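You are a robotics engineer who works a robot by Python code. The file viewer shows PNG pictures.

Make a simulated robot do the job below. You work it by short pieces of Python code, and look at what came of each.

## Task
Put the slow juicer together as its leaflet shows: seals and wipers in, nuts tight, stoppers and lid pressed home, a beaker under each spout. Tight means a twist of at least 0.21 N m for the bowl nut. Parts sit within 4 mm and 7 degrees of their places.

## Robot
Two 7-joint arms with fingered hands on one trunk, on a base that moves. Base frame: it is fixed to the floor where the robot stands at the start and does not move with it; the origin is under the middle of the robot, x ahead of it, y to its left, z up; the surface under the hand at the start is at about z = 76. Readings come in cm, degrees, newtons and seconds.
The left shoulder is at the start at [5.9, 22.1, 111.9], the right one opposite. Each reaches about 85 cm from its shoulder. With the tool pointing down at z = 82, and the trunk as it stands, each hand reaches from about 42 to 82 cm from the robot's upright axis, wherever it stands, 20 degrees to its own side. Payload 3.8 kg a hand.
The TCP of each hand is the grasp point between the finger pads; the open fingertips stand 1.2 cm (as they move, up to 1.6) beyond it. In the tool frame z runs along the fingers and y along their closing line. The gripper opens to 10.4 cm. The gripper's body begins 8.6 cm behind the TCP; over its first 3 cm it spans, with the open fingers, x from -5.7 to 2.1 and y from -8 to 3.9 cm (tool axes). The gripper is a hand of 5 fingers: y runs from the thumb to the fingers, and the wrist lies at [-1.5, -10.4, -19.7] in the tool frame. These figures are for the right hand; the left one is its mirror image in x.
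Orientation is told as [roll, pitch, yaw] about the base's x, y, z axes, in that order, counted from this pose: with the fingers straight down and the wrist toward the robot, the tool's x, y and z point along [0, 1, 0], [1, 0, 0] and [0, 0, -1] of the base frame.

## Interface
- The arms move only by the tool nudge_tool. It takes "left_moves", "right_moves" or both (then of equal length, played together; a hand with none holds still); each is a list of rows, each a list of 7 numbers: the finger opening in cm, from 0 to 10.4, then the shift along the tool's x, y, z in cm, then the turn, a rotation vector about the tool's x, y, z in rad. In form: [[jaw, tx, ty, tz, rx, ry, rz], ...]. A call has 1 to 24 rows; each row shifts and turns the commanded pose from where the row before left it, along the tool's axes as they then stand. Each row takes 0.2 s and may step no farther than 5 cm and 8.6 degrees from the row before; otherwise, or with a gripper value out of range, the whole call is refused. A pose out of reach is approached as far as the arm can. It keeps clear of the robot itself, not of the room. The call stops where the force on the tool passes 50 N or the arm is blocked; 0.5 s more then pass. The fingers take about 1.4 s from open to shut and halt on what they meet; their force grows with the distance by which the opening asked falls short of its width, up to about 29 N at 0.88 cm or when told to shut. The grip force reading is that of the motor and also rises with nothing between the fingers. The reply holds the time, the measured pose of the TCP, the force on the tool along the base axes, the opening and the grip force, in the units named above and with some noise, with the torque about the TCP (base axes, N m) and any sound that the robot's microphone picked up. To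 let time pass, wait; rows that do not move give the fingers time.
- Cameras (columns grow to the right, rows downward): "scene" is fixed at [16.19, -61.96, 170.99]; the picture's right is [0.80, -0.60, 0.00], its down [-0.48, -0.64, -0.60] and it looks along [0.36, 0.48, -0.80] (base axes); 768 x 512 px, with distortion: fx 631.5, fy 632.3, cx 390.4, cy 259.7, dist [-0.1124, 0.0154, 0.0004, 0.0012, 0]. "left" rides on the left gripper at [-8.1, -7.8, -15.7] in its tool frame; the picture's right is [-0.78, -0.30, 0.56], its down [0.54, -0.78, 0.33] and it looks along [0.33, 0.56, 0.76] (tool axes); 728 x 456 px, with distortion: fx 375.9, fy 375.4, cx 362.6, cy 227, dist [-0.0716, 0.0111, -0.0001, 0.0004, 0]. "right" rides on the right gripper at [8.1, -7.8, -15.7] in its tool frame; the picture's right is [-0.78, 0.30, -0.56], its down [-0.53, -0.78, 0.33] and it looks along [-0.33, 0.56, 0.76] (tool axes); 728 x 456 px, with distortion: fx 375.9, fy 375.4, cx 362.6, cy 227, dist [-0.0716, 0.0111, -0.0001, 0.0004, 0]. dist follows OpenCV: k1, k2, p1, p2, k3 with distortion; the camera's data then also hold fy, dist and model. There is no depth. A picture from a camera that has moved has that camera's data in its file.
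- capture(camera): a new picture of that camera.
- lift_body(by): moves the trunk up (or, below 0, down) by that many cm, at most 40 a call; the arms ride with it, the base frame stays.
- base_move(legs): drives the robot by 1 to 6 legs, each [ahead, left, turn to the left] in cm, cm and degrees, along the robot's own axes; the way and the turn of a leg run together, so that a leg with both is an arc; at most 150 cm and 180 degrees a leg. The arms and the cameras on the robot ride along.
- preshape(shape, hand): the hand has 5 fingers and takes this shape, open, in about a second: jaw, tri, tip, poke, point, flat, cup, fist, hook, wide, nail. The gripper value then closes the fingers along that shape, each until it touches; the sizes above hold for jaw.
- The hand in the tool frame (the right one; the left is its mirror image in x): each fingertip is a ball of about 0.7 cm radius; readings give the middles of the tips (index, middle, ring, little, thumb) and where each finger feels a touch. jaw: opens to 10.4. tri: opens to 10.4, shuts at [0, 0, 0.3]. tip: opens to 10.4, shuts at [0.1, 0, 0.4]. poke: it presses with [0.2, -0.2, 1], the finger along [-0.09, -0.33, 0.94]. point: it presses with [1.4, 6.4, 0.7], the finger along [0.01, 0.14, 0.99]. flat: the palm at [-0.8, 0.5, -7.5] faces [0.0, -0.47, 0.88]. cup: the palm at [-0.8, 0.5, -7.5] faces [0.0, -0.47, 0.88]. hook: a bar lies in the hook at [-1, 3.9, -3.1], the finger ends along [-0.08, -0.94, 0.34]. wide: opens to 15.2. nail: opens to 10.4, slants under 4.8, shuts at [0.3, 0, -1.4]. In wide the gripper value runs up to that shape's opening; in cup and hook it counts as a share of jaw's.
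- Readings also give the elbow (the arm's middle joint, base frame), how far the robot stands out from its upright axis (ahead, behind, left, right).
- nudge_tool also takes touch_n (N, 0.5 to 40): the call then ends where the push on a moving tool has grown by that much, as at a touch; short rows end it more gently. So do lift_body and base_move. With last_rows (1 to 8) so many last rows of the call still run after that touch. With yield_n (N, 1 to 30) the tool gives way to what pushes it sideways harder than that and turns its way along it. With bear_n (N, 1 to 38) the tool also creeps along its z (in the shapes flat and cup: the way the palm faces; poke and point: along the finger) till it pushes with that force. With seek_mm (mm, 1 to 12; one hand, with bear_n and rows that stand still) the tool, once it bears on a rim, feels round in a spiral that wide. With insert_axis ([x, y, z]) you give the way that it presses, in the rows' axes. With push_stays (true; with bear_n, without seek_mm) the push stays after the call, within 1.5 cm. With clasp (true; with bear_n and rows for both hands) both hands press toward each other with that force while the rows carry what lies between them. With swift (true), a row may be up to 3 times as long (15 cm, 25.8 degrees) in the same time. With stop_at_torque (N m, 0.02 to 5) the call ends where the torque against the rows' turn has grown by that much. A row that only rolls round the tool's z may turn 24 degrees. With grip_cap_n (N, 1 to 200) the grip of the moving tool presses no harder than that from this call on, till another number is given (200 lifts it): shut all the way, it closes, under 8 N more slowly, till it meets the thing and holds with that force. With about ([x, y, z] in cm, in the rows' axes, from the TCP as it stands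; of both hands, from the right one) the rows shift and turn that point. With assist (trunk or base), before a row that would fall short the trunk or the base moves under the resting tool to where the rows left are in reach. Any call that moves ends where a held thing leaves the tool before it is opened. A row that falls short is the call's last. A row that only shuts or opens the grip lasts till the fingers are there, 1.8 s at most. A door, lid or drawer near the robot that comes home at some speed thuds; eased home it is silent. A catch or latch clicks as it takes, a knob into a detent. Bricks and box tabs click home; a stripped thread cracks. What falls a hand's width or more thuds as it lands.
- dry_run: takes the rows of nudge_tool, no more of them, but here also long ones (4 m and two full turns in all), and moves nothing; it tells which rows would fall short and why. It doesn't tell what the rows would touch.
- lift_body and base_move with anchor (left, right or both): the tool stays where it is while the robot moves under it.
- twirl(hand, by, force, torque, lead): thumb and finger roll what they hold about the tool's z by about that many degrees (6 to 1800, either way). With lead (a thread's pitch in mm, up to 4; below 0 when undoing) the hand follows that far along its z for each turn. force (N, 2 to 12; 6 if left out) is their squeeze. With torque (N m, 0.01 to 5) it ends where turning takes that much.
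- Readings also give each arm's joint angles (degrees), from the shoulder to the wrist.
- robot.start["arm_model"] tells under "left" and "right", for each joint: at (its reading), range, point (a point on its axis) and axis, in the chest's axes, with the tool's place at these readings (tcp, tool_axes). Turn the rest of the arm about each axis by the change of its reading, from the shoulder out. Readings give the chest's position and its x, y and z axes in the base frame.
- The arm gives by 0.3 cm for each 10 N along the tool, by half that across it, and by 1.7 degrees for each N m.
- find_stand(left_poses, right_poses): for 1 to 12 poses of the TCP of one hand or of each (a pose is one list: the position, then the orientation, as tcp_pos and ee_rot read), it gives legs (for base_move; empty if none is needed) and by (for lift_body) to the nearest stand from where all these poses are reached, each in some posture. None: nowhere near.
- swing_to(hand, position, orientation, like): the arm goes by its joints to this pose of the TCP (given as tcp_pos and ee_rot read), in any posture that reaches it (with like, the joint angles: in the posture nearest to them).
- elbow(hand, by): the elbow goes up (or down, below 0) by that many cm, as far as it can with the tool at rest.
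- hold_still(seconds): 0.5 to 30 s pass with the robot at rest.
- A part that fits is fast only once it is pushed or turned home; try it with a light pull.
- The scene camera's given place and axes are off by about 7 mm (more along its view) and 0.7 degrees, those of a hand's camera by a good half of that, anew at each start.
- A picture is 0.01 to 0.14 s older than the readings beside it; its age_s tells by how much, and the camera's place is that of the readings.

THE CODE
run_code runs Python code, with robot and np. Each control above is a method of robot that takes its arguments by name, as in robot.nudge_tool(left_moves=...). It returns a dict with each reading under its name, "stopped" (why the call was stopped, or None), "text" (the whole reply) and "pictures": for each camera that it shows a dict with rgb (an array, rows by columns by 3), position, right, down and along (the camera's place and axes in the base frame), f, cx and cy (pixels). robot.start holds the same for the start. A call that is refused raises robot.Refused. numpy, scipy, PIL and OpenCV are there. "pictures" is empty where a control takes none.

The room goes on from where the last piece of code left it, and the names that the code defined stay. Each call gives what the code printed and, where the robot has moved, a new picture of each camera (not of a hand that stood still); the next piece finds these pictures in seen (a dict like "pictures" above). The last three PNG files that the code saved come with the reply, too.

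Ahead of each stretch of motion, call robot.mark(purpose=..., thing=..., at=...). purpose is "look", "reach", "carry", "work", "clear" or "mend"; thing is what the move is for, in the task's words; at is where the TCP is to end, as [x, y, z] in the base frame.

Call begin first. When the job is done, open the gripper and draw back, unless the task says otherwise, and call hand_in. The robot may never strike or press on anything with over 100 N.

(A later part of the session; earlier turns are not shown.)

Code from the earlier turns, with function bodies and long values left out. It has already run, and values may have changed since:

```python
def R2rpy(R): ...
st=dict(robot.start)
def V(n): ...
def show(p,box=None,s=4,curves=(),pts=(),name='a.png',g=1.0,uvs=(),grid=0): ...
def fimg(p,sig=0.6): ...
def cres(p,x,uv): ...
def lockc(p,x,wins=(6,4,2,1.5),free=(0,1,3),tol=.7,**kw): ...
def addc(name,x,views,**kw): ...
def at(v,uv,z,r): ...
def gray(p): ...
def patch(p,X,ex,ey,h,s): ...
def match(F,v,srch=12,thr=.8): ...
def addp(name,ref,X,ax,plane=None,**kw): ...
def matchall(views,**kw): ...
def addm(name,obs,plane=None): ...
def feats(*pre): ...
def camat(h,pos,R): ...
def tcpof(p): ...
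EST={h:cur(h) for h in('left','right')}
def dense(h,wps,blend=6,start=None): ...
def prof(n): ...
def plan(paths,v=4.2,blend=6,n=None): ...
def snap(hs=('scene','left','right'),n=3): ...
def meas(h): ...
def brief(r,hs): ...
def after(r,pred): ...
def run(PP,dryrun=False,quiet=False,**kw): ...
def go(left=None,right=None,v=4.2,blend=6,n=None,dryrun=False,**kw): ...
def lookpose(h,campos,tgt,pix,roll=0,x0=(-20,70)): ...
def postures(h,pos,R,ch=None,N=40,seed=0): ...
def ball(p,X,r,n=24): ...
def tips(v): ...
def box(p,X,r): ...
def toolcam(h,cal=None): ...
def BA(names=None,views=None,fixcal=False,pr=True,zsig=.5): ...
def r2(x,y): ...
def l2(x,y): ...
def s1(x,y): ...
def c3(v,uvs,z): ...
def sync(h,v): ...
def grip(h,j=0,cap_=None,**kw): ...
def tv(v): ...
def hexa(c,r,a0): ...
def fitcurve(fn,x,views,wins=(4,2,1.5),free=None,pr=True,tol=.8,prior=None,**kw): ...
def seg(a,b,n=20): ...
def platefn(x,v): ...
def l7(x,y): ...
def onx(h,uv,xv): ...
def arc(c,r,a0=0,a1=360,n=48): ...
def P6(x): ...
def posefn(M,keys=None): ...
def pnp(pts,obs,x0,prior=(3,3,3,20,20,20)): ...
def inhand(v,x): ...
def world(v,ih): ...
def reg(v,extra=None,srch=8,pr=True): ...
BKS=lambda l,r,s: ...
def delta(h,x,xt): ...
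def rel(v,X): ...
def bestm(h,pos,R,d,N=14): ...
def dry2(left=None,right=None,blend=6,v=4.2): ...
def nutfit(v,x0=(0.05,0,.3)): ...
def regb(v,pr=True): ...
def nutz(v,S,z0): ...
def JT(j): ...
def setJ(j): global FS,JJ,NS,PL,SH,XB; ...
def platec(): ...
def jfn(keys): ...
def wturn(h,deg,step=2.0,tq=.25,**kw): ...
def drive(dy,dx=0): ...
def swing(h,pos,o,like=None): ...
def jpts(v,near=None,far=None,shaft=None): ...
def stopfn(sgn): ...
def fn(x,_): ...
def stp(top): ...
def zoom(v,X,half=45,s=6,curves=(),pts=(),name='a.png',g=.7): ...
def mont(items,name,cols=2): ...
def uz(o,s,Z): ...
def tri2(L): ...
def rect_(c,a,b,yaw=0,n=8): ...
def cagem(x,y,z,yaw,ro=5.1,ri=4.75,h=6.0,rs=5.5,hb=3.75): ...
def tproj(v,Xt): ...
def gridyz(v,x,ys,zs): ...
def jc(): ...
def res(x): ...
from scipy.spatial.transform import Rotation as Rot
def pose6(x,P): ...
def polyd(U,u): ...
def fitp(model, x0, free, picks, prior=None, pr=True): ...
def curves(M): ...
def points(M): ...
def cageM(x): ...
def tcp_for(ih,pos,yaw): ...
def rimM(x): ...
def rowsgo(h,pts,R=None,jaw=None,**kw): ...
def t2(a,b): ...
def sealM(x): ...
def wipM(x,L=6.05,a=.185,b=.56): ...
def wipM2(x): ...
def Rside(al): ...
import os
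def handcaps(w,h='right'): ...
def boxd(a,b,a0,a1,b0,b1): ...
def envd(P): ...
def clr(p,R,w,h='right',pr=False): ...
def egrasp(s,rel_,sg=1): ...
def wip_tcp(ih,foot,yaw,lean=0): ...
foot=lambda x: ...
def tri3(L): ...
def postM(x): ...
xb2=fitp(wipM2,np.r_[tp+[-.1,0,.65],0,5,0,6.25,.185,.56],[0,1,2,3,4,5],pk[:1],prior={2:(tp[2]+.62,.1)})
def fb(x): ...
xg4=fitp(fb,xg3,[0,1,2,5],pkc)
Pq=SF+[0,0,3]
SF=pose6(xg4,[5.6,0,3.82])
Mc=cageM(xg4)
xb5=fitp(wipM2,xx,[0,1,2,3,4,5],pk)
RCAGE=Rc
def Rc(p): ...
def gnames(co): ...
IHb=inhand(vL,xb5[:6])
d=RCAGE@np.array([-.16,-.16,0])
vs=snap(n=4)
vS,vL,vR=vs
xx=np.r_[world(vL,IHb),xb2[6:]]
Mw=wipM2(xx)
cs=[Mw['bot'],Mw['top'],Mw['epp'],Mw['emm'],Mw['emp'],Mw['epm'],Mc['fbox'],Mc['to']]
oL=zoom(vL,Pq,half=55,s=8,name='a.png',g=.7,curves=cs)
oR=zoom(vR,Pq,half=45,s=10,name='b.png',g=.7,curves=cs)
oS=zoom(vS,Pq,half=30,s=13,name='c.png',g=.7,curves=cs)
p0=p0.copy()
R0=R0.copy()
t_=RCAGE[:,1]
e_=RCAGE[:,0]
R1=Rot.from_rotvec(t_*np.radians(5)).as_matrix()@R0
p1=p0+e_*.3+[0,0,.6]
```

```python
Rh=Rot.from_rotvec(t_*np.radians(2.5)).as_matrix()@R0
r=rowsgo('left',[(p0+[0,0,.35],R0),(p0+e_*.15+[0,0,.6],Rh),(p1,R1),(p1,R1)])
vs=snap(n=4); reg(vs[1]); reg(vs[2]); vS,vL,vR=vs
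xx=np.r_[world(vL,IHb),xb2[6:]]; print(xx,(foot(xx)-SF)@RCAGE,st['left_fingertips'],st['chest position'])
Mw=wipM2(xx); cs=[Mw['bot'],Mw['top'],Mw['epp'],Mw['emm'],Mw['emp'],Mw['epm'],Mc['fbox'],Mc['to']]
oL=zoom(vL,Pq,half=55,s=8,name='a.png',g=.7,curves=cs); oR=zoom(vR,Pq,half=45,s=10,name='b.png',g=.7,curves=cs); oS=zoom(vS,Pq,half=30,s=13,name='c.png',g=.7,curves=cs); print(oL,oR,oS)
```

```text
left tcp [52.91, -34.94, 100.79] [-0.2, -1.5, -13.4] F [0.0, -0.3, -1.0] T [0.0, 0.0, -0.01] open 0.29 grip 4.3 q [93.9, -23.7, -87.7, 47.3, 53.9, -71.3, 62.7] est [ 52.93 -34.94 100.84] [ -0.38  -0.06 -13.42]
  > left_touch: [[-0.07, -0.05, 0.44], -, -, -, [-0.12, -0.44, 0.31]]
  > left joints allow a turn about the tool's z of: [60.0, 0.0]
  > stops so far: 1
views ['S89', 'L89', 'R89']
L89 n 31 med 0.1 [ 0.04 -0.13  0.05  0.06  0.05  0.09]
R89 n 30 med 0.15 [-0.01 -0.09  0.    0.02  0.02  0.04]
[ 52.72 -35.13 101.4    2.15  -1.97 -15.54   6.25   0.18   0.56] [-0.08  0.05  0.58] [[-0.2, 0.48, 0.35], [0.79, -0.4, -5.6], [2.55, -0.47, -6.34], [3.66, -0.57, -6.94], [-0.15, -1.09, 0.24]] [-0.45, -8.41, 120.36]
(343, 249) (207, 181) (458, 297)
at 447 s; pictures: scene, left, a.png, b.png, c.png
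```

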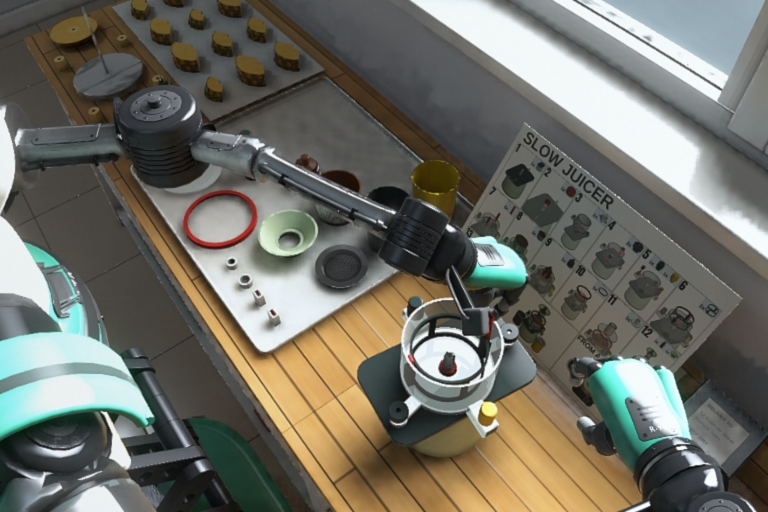

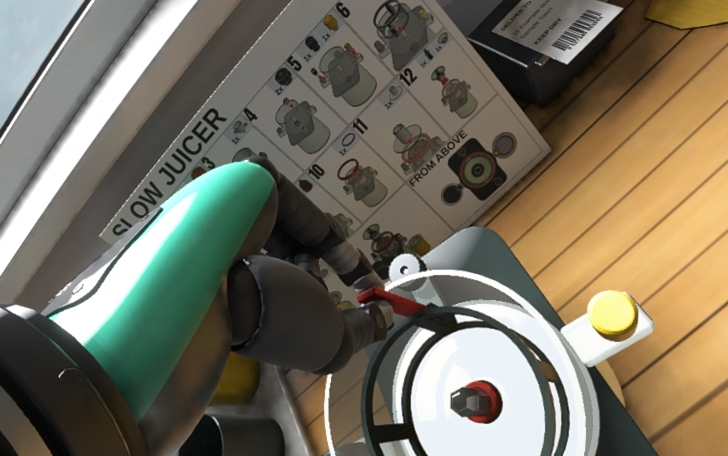

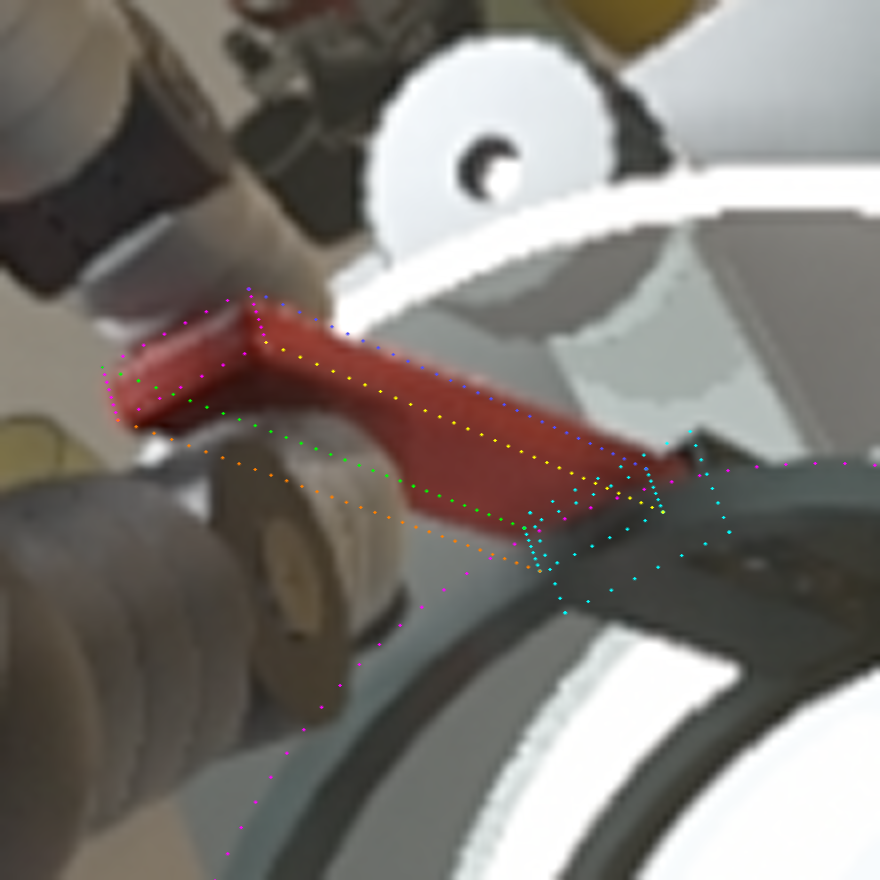

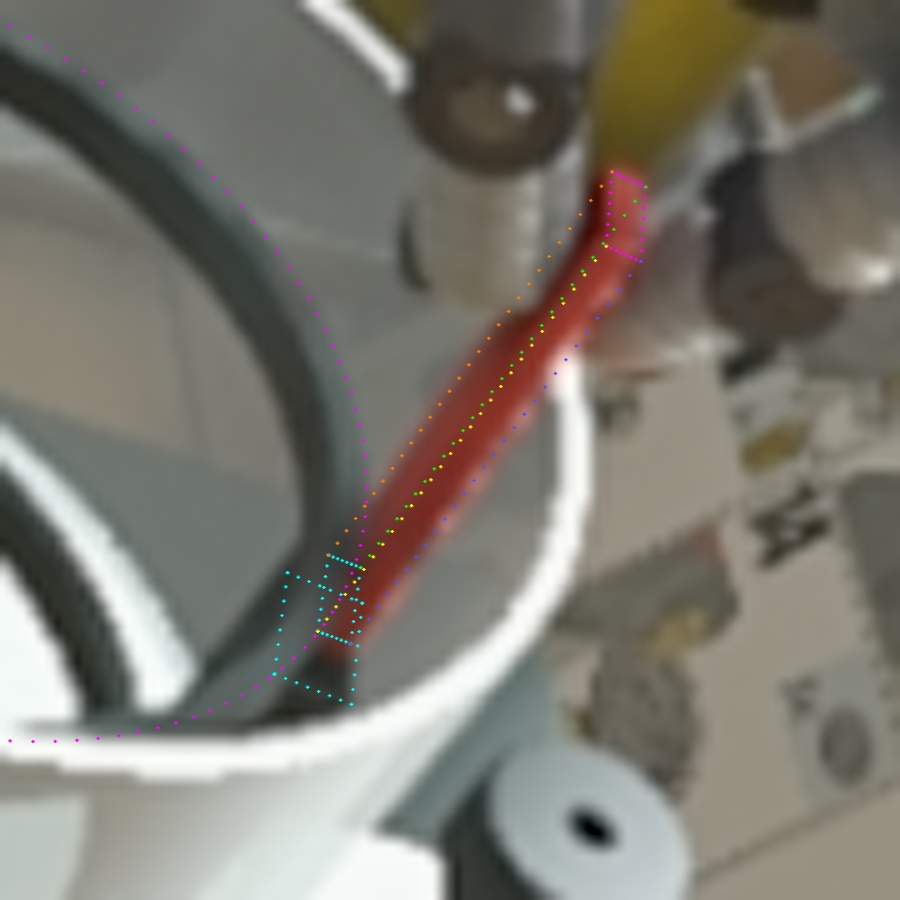

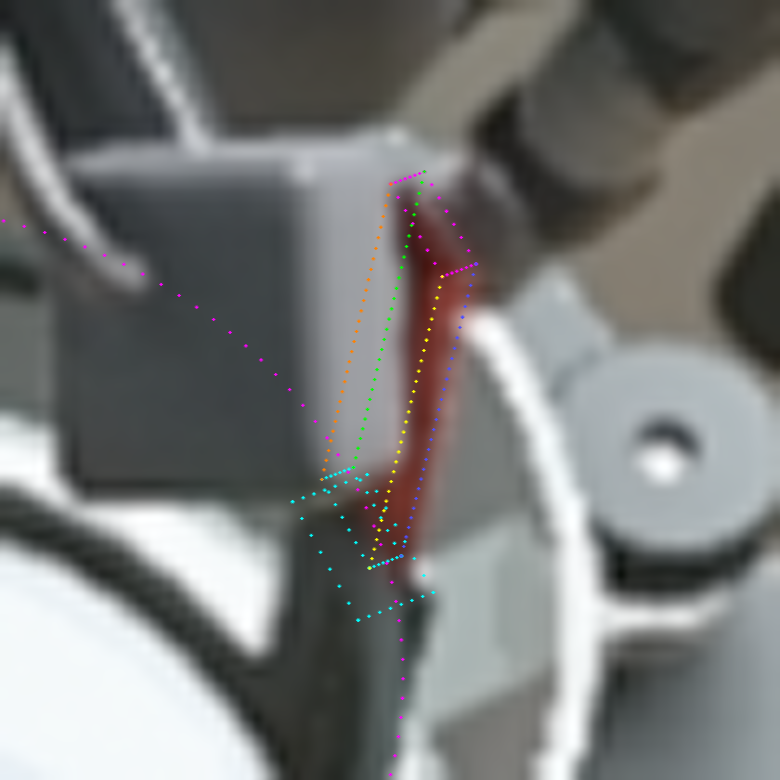

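```python
r=robot.lift_body(by=-6,anchor='both')
after(r,{'left':(None,None),'right':(None,None)}); brief(r,['left','right']); print(r['chest position'],r['stopped'])
vs=snap(n=4); reg(vs[1]); reg(vs[2]); vS,vL,vR=vs
xx=np.r_[world(vL,IHb),xb2[6:]]; print(xx,(foot(xx)-SF)@RCAGE,st['left_fingertips'])
Mw=wipM2(xx); cs=[Mw['bot'],Mw['top'],Mw['epp'],Mw['emm'],Mw['emp'],Mw['epm'],Mc['fbox'],Mc['to']]
oL=zoom(vL,Pq,half=55,s=8,name='a.png',g=.7,curves=cs); oR=zoom(vR,Pq,half=45,s=10,name='b.png',g=.7,curves=cs); oS=zoom(vS,Pq,half=30,s=13,name='c.png',g=.7,curves=cs); print(oL,oR,oS)
```

```text
left tcp [52.9, -34.92, 100.84] [-0.2, -1.5, -13.4] F [0.6, 0.3, 0.5] T [0.01, 0.0, 0.02] open 0.04 grip 4.9 q [104.0, -22.3, -83.4, 52.0, 57.3, -77.8, 63.0] est [ 52.86 -34.87 100.83] [ -0.24  -1.47 -13.37]
right tcp [47.73, -51.87, 111.21] [-0.3, -24.8, 60.8] F [0.7, -0.6, -0.3] T [0.0, 0.0, 0.0] open 2.9 grip 0.0 q [61.8, 82.8, -29.0, 76.0, 136.4, -85.8, -62.1] est [ 47.81 -51.98 111.12] [ -0.21 -24.82  60.76]
  > left_touch: [[-0.09, 0.0, 0.38], -, -, -, [-0.07, -0.55, 0.29]]
  > stops so far: 1
[1.39, -8.49, 114.52] None
views ['S90', 'L90', 'R90']
L90 n 30 med 0.09 [ 0.04 -0.13  0.02  0.06  0.05  0.07]
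R90 n 29 med 0.11 [ 0.01 -0.1   0.01  0.02  0.02  0.03]
[ 52.71 -35.12 101.46   2.14  -1.99 -15.53   6.25   0.18   0.56] [-0.09  0.06  0.64] [[-0.2, 0.48, 0.35], [0.79, -0.4, -5.6], [2.55, -0.47, -6.34], [3.66, -0.57, -6.94], [0.05, -1.15, 0.3]]
(343, 249) (206, 182) (458, 297)
at 449 s; pictures: scene, a.png, b.png, c.png
```

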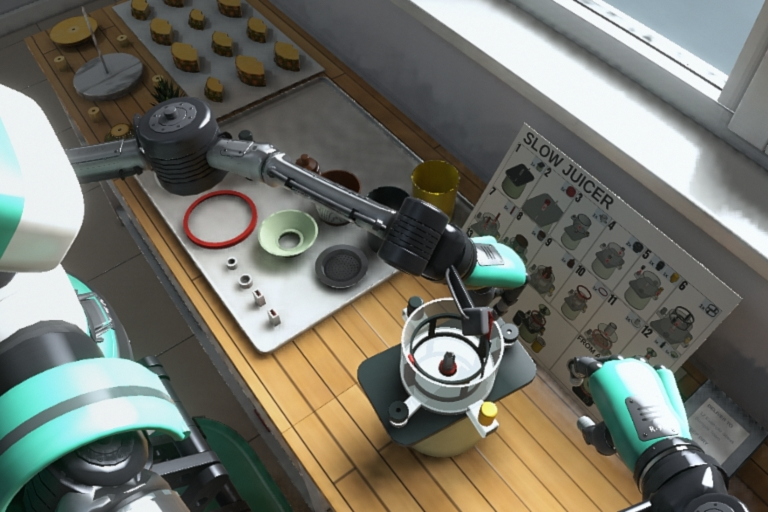

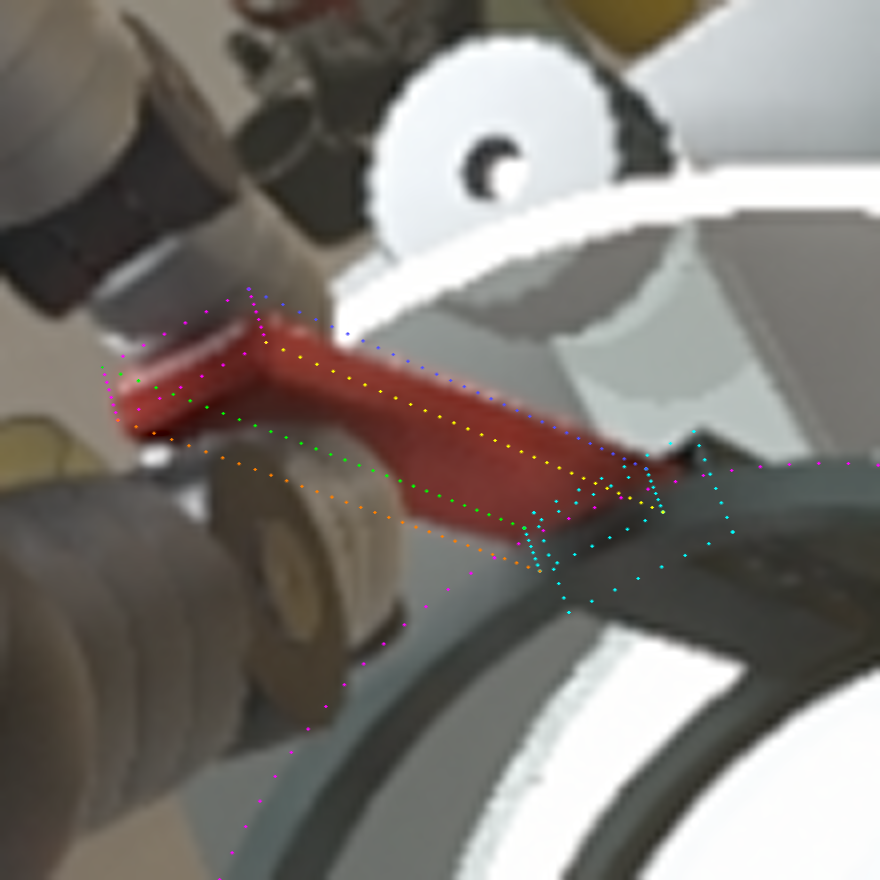

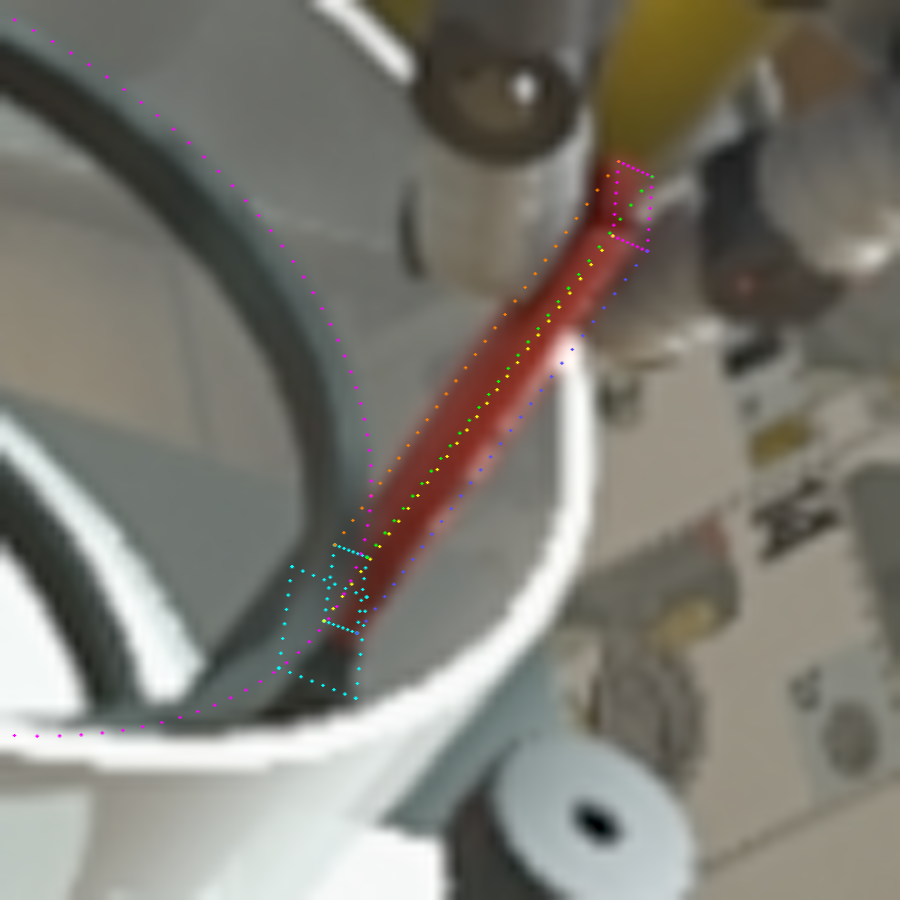

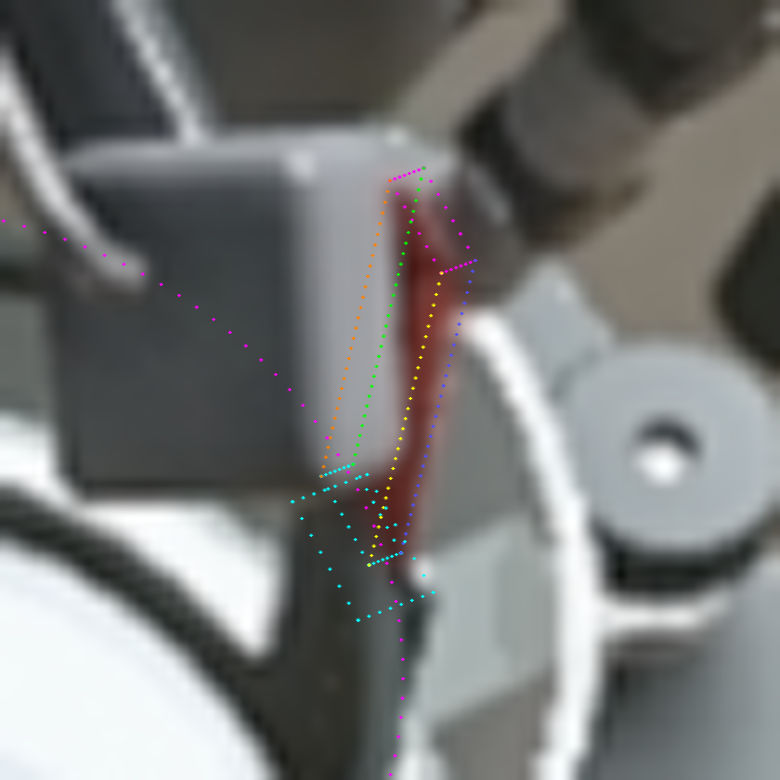

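```python
pk=[(vL,oL,8,dict(pm=(258,308),mm=(272,358),pp=(113,388),mp=(128,435),epm=[(350,345),(450,381),(560,421),(640,451)],emp=[(420,513),(470,529),(510,540)],bpm=(676,463))),
    (vR,oR,10,dict(emp=[(495,325),(440,400),(385,485)],epm=[(590,305),(520,410),(440,525),(380,615)],bpm=(357,648),pp=(642,160))),
    (vS,oS,13,dict(epm=[(465,310),(442,420),(420,530)]))]
xb6=fitp(wipM2,xx,[0,1,2,3,4,5],pk); print((foot(xb6)-SF)@RCAGE)
xb6b=fitp(wipM2,xx,[0,1,2,3,4,5],pk[:2]); print((foot(xb6b)-SF)@RCAGE)
Mw=wipM2(xb6)
cs=[Mw['bot'],Mc['fbox'],Mw['epm'],Mw['emp']]
show(V(vL),box=(395,290,445,335),s=14,name='t1.png',g=.55,curves=cs)
show(V(vR),box=(228,228,262,262),s=19,name='t2.png',g=.5,curves=cs)
mont(['t1.png','t2.png'],'a.png',2)
for i in range(1,3): os.remove('t%d.png'%i)
```

```text
fit [ 52.56 -35.11 101.48   0.16  -3.12 -17.46   6.25   0.18   0.56] rms 0.44 max 1.33
[-0.11 -0.2   0.66]
fit [ 52.56 -35.11 101.48   0.19  -3.13 -17.72   6.25   0.18   0.56] rms 0.43 max 1.31
[-0.11 -0.2   0.67]
at 449 s; pictures: a.png
```

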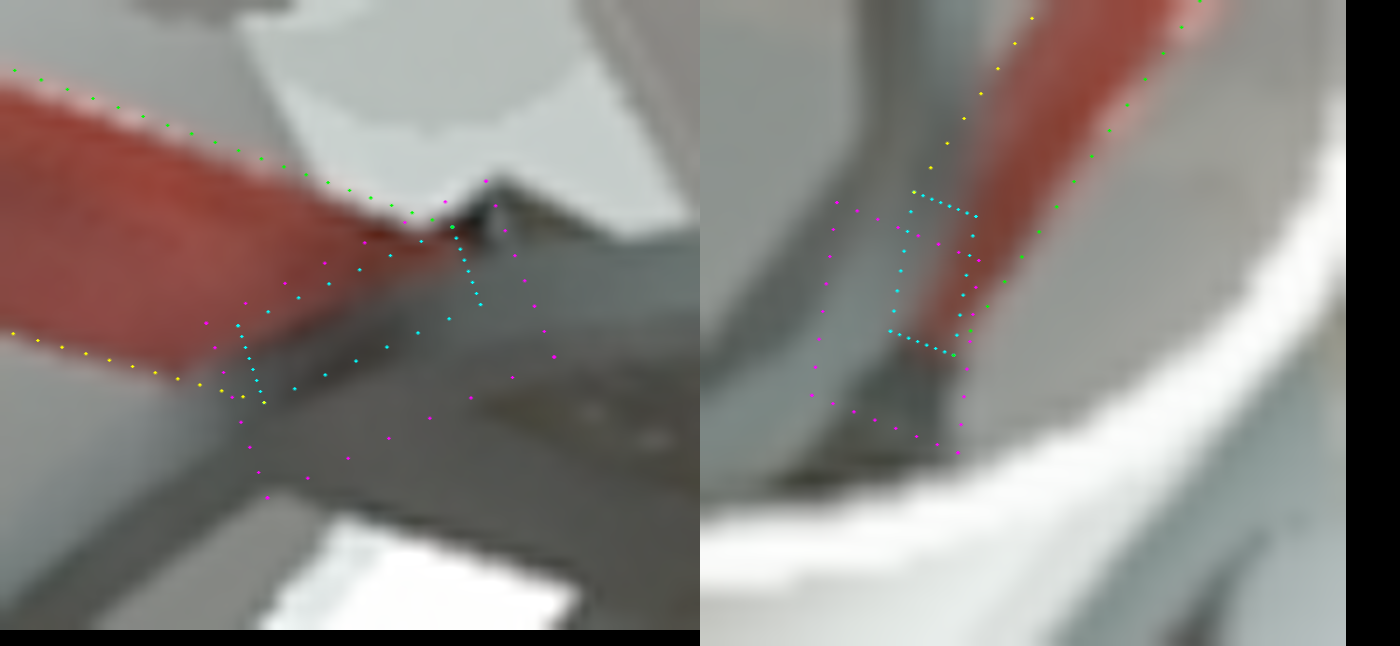

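```python
IHb=inhand(vL,xb6[:6])
SFc=SF+RCAGE@np.array([-.05,-.05,0])
p0,R0=EST['left']; p0=p0.copy(); R0=R0.copy()
d=RCAGE@np.array([.03,.2,0])
r=rowsgo('left',[p0+d*.7+[0,0,-.15],p0+d+[0,0,-.35],p0+d+[0,0,-.42]])
vs=snap(('left','right'),n=4); reg(vs[0]); reg(vs[1]); vL,vR=vs
xx=np.r_[world(vL,IHb),xb2[6:]]; print(xx,(foot(xx)-SFc)@RCAGE,st['left_fingertips'])
Mw=wipM2(xx); cs=[Mw['bot'],rect_(SFc,.44,.77,xg4[5]),Mw['epm'],Mw['emp']]
show(V(vL),box=(385,280,445,335),s=12,name='t1.png',g=.55,curves=cs)
show(V(vR),box=(228,215,268,262),s=15,name='t2.png',g=.5,curves=cs)
mont(['t1.png','t2.png'],'a.png',2)
for i in range(1,3): os.remove('t%d.png'%i)
```

```text
left tcp [52.98, -34.69, 100.41] [-0.2, -1.5, -13.4] F [0.9, -0.1, -0.4] T [-0.01, -0.03, -0.01] open 0.04 grip 4.9 q [105.2, -21.6, -86.1, 52.7, 59.9, -76.3, 64.0] est [ 52.94 -34.67 100.41] [ -0.24  -1.48 -13.38]
  > left_touch: [[-0.03, -0.1, 0.39], -, -, -, [-0.1, -0.51, 0.24]]
  > left joints allow a turn about the tool's z of: [70.0, 0.0]
  > stops so far: 1
views ['L91', 'R91']
L91 n 31 med 0.08 [ 0.02 -0.08  0.02  0.03  0.06  0.02]
R91 n 29 med 0.12 [-0.   -0.1   0.01  0.01  0.01  0.03]
[ 52.63 -34.86 101.05   0.17  -3.17 -17.46   6.25   0.18   0.56] [-0.06  0.11  0.23] [[-0.2, 0.48, 0.35], [0.79, -0.4, -5.6], [2.55, -0.47, -6.34], [3.66, -0.57, -6.94], [0.05, -1.15, 0.3]]
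at 450 s; pictures: scene, left, a.png
```

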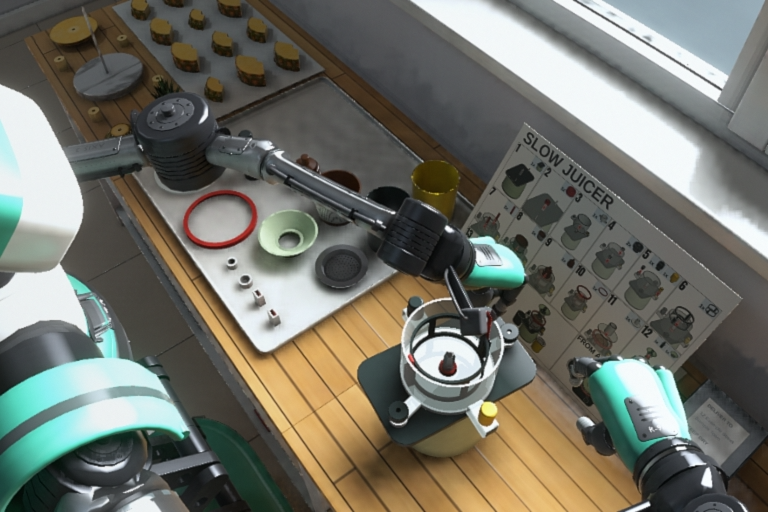

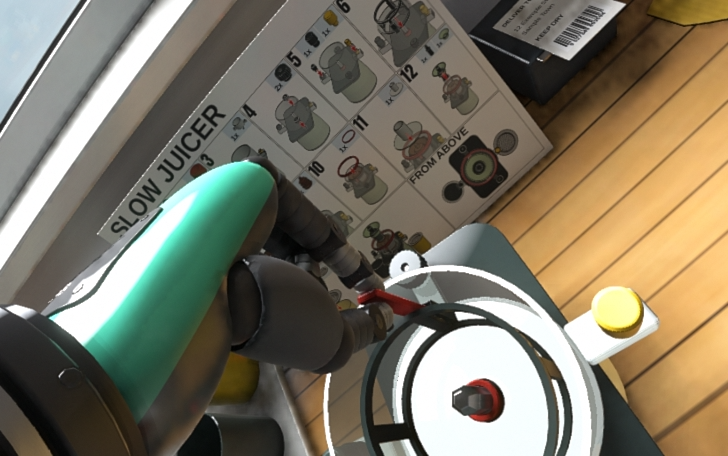

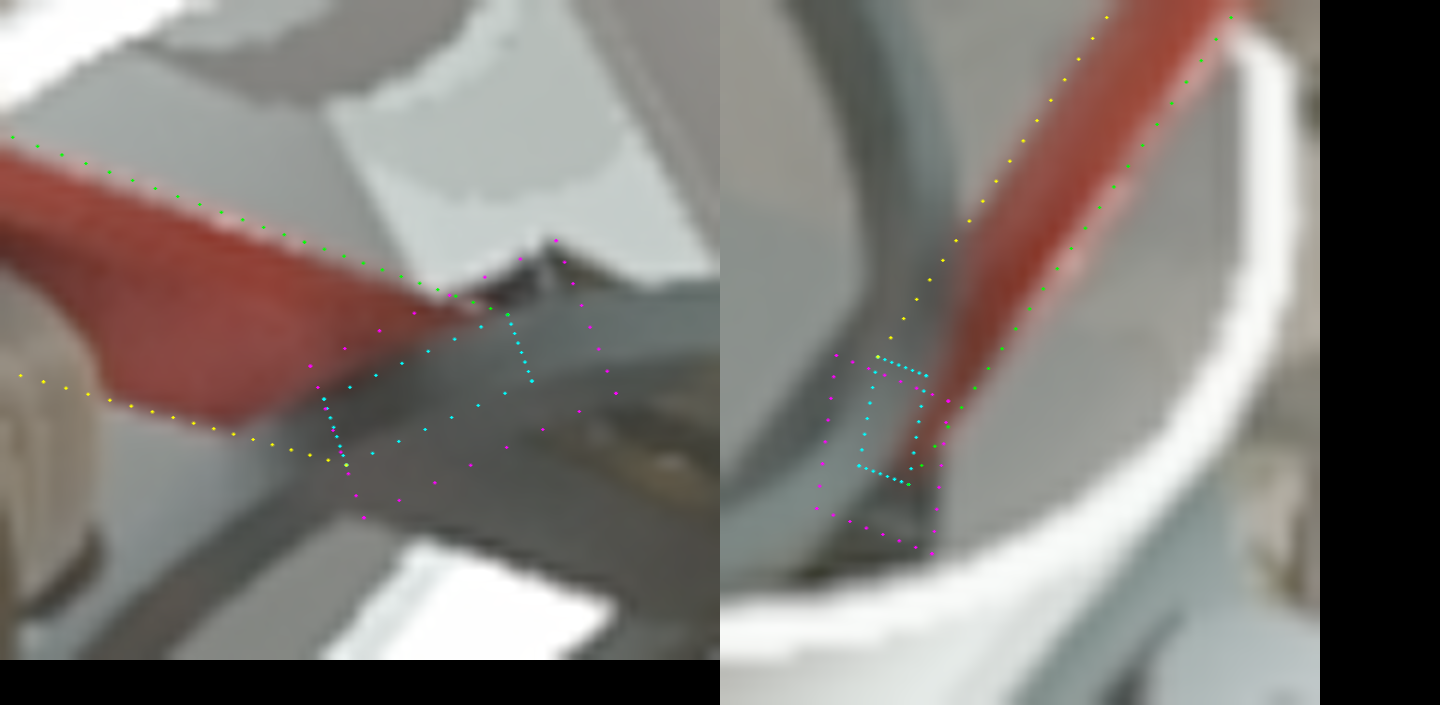

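```python
p0,R0=EST['left']; p0=p0.copy(); R0=R0.copy()
d=RCAGE@np.array([.04,-.1,0])
r=rowsgo('left',[p0+d+[0,0,-z] for z in (.03,.12,.25,.4,.58,.78,.95)],touch_n=1.8)
vs=snap(('left','right'),n=4); reg(vs[0]); reg(vs[1]); vL,vR=vs
xx=np.r_[world(vL,IHb),xb2[6:]]; print(xx,(foot(xx)-SFc)@RCAGE,st['left_fingertips'])
Mw=wipM2(xx); cs=[Mw['bot'],Mw['top'],rect_(SFc,.44,.77,xg4[5]),Mw['epm'],Mw['emp']]
show(V(vL),box=(345,270,445,340),s=8,name='t1.png',g=.55,curves=cs)
show(V(vR),box=(225,195,285,262),s=11,name='t2.png',g=.5,curves=cs)
mont(['t1.png','t2.png'],'a.png',2)
for i in range(1,3): os.remove('t%d.png'%i)
```

```text
left tcp [52.95, -34.81, 100.33] [-0.2, -1.5, -13.4] F [-0.1, 0.7, 0.9] T [0.02, 0.0, 0.01] open 0.05 grip 4.4 q [105.0, -22.0, -86.2, 52.1, 59.7, -76.1, 63.9] est [ 53.03 -34.82 100.26] [ -0.2   -1.54 -13.38]
  > left_touch: [[-0.16, 0.06, 0.42], -, -, -, [-0.09, -0.53, 0.32]]
  > left joints allow a turn about the tool's z of: [70.0, 0.0]
  > stops so far: 1
  > stopped in row 5 (left hand): the force on the tool changed by as much as was asked; the commanded pose now lies on the row's line, as far along as the tool got
views ['L92', 'R92']
L92 n 30 med 0.1 [ 0.07  0.01 -0.03 -0.02  0.11  0.04]
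R92 n 30 med 0.15 [ 0.   -0.08  0.    0.01  0.02  0.04]
[ 52.69 -35.05 100.8    0.21  -3.17 -17.43   6.25   0.18   0.56] [ 0.06 -0.05 -0.02] [[-0.2, 0.48, 0.35], [0.79, -0.4, -5.6], [2.55, -0.47, -6.34], [3.66, -0.57, -6.94], [0.05, -1.15, 0.3]]
at 451 s; pictures: scene, a.png
```

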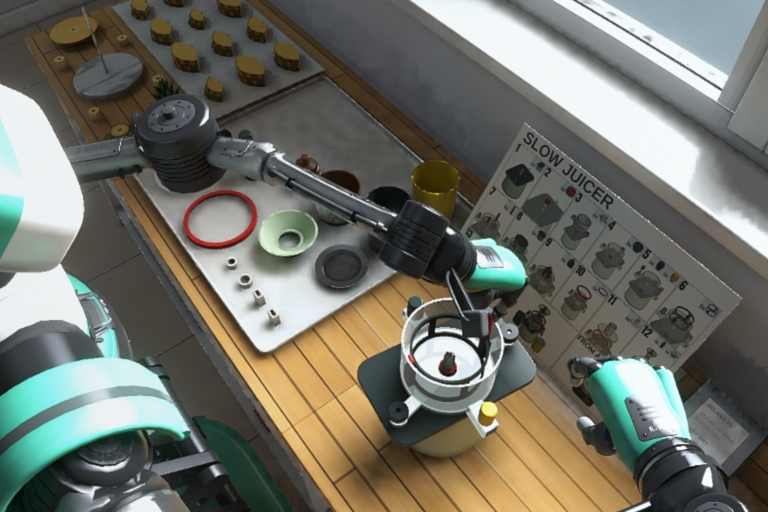

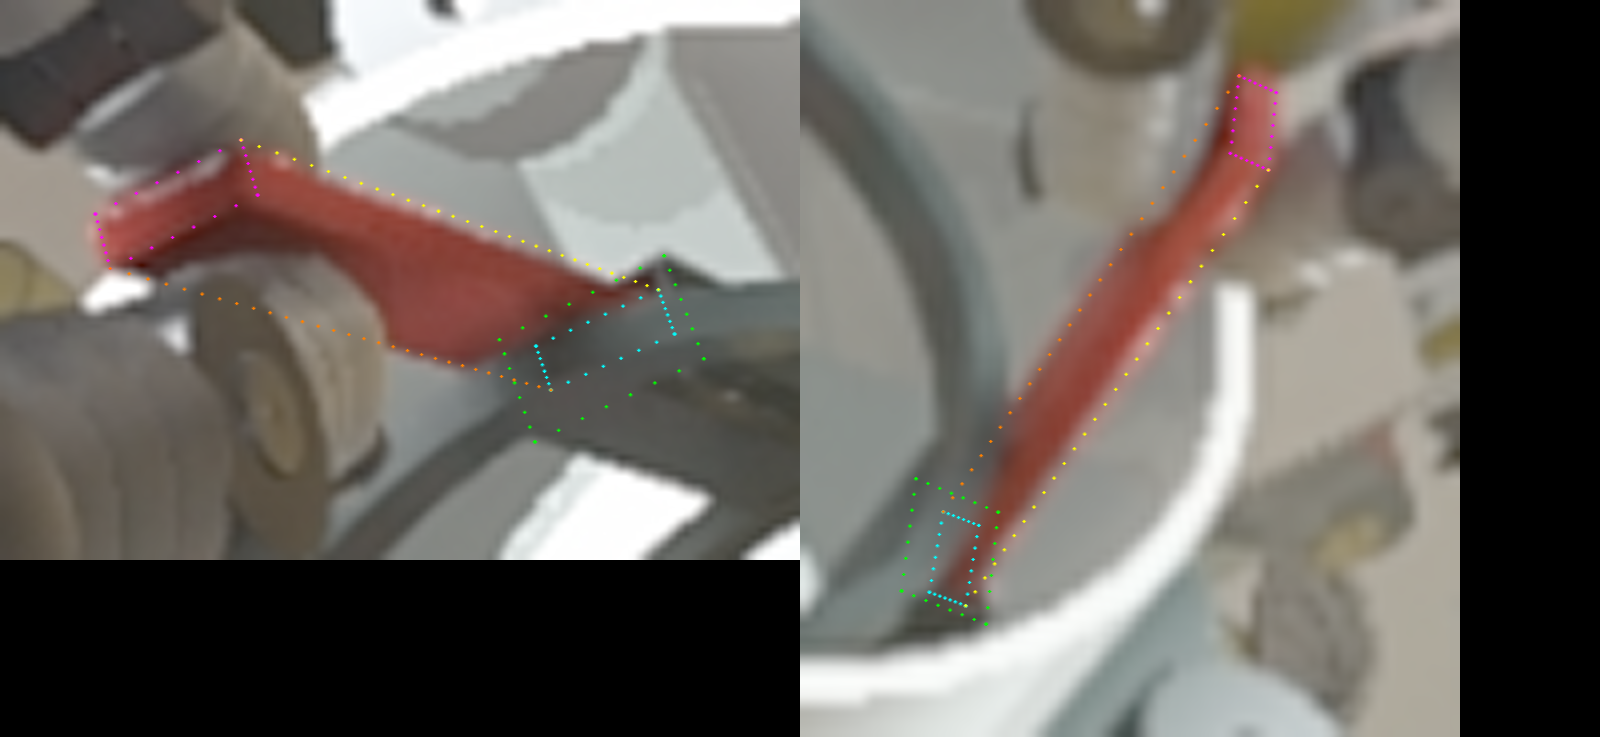

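```python
import inspect
nm=snap()
print(nm)
```

```text
views ['S93', 'L93', 'R93']
['S93', 'L93', 'R93']
at 451 s; pictures: none, as the robot has not moved
```

```python
Mc=cageM(xg4)
xw=world('L93',IHb); print(xw, foot(xw))
for v in ['L93','R93']:
    reg(v)
xw=world('L93',IHb); print(xw, foot(xw))
oL=zoom('L93',SFc+[0,0,.5],half=40,s=10,name='a.png')
oR=zoom('R93',SFc+[0,0,.5],half=40,s=10,name='b.png')
show(V('R93'),name='c.png',s=1.5,g=.8)
print(oL,oR)
```

```text
[ 52.77 -34.99 100.84   0.27  -3.26 -17.38] [ 53.12 -35.07  94.6 ]
L93 n 30 med 0.09 [ 0.07  0.01 -0.03 -0.02  0.11  0.04]
R93 n 30 med 0.15 [-0.   -0.08  0.    0.01  0.02  0.04]
[ 52.69 -35.05 100.8    0.21  -3.17 -17.43] [ 53.03 -35.13  94.56]
(375, 271) (200, 201)
at 451 s; pictures: a.png, b.png, c.png
```

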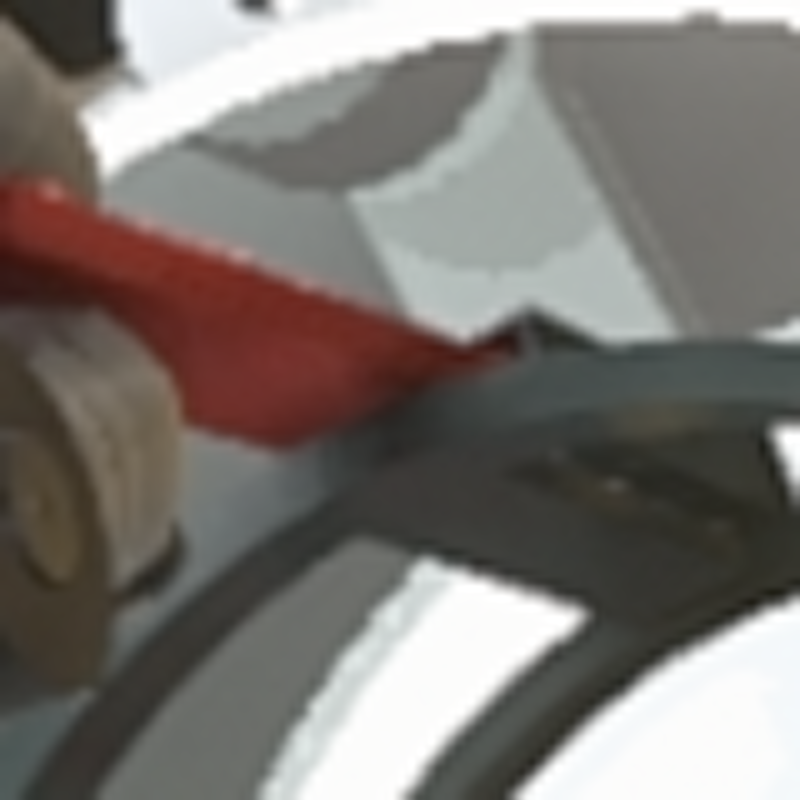

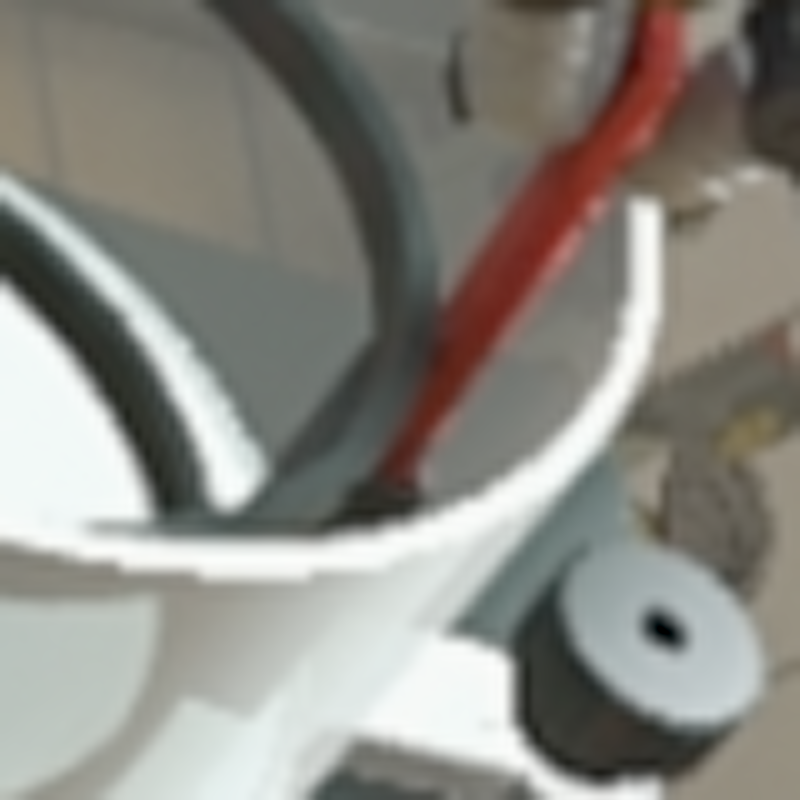

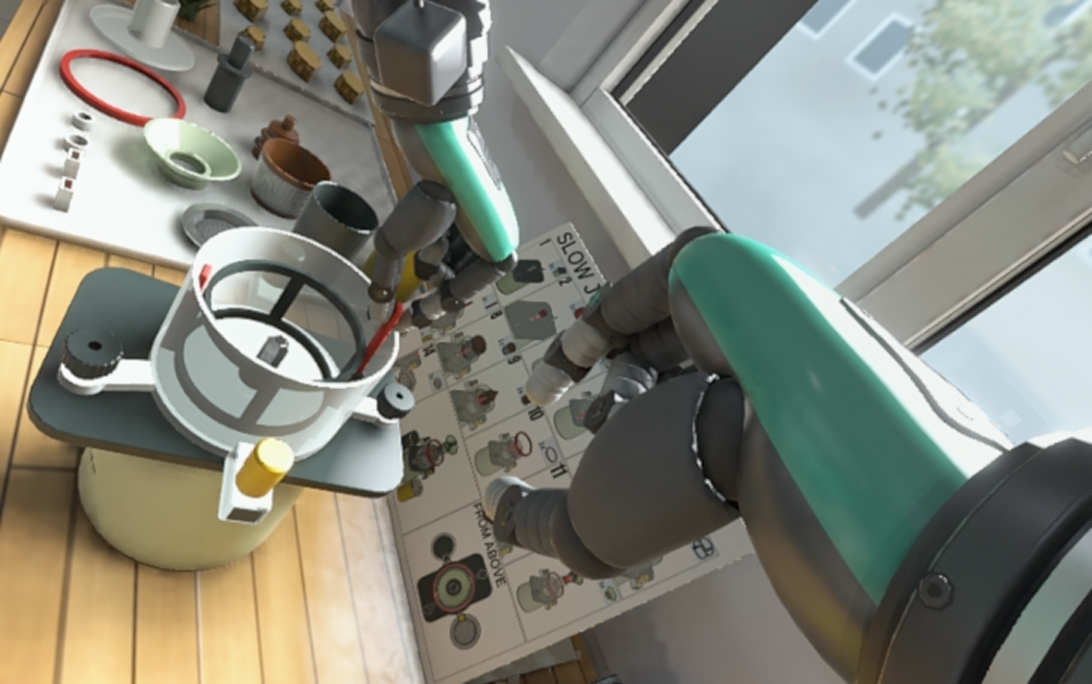

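```python
xwl=np.r_[xw,6.25,.185,.56]
W=wipM2(xwl)
inner=pose6(xg4,rect_([5.6,0,3.82],.31,.64))
oL=zoom('L93',SFc+[0,0,.2],half=22,s=20,name='a.png',curves=[Mc['fbox'],inner,W['bot'],W['emm'],W['epm'],W['emp'],Mc['to']])
oR=zoom('R93',SFc+[0,0,.2],half=22,s=20,name='b.png',curves=[Mc['fbox'],inner,W['bot'],W['emm'],W['epm'],W['emp'],Mc['to']])
oL2=zoom('L93',SFc+[0,0,.2],half=22,s=20,name='c.png',g=.55)
print(oL,oR)
```

```text
(396, 290) (217, 221)
at 451 s; pictures: a.png, b.png, c.png
```

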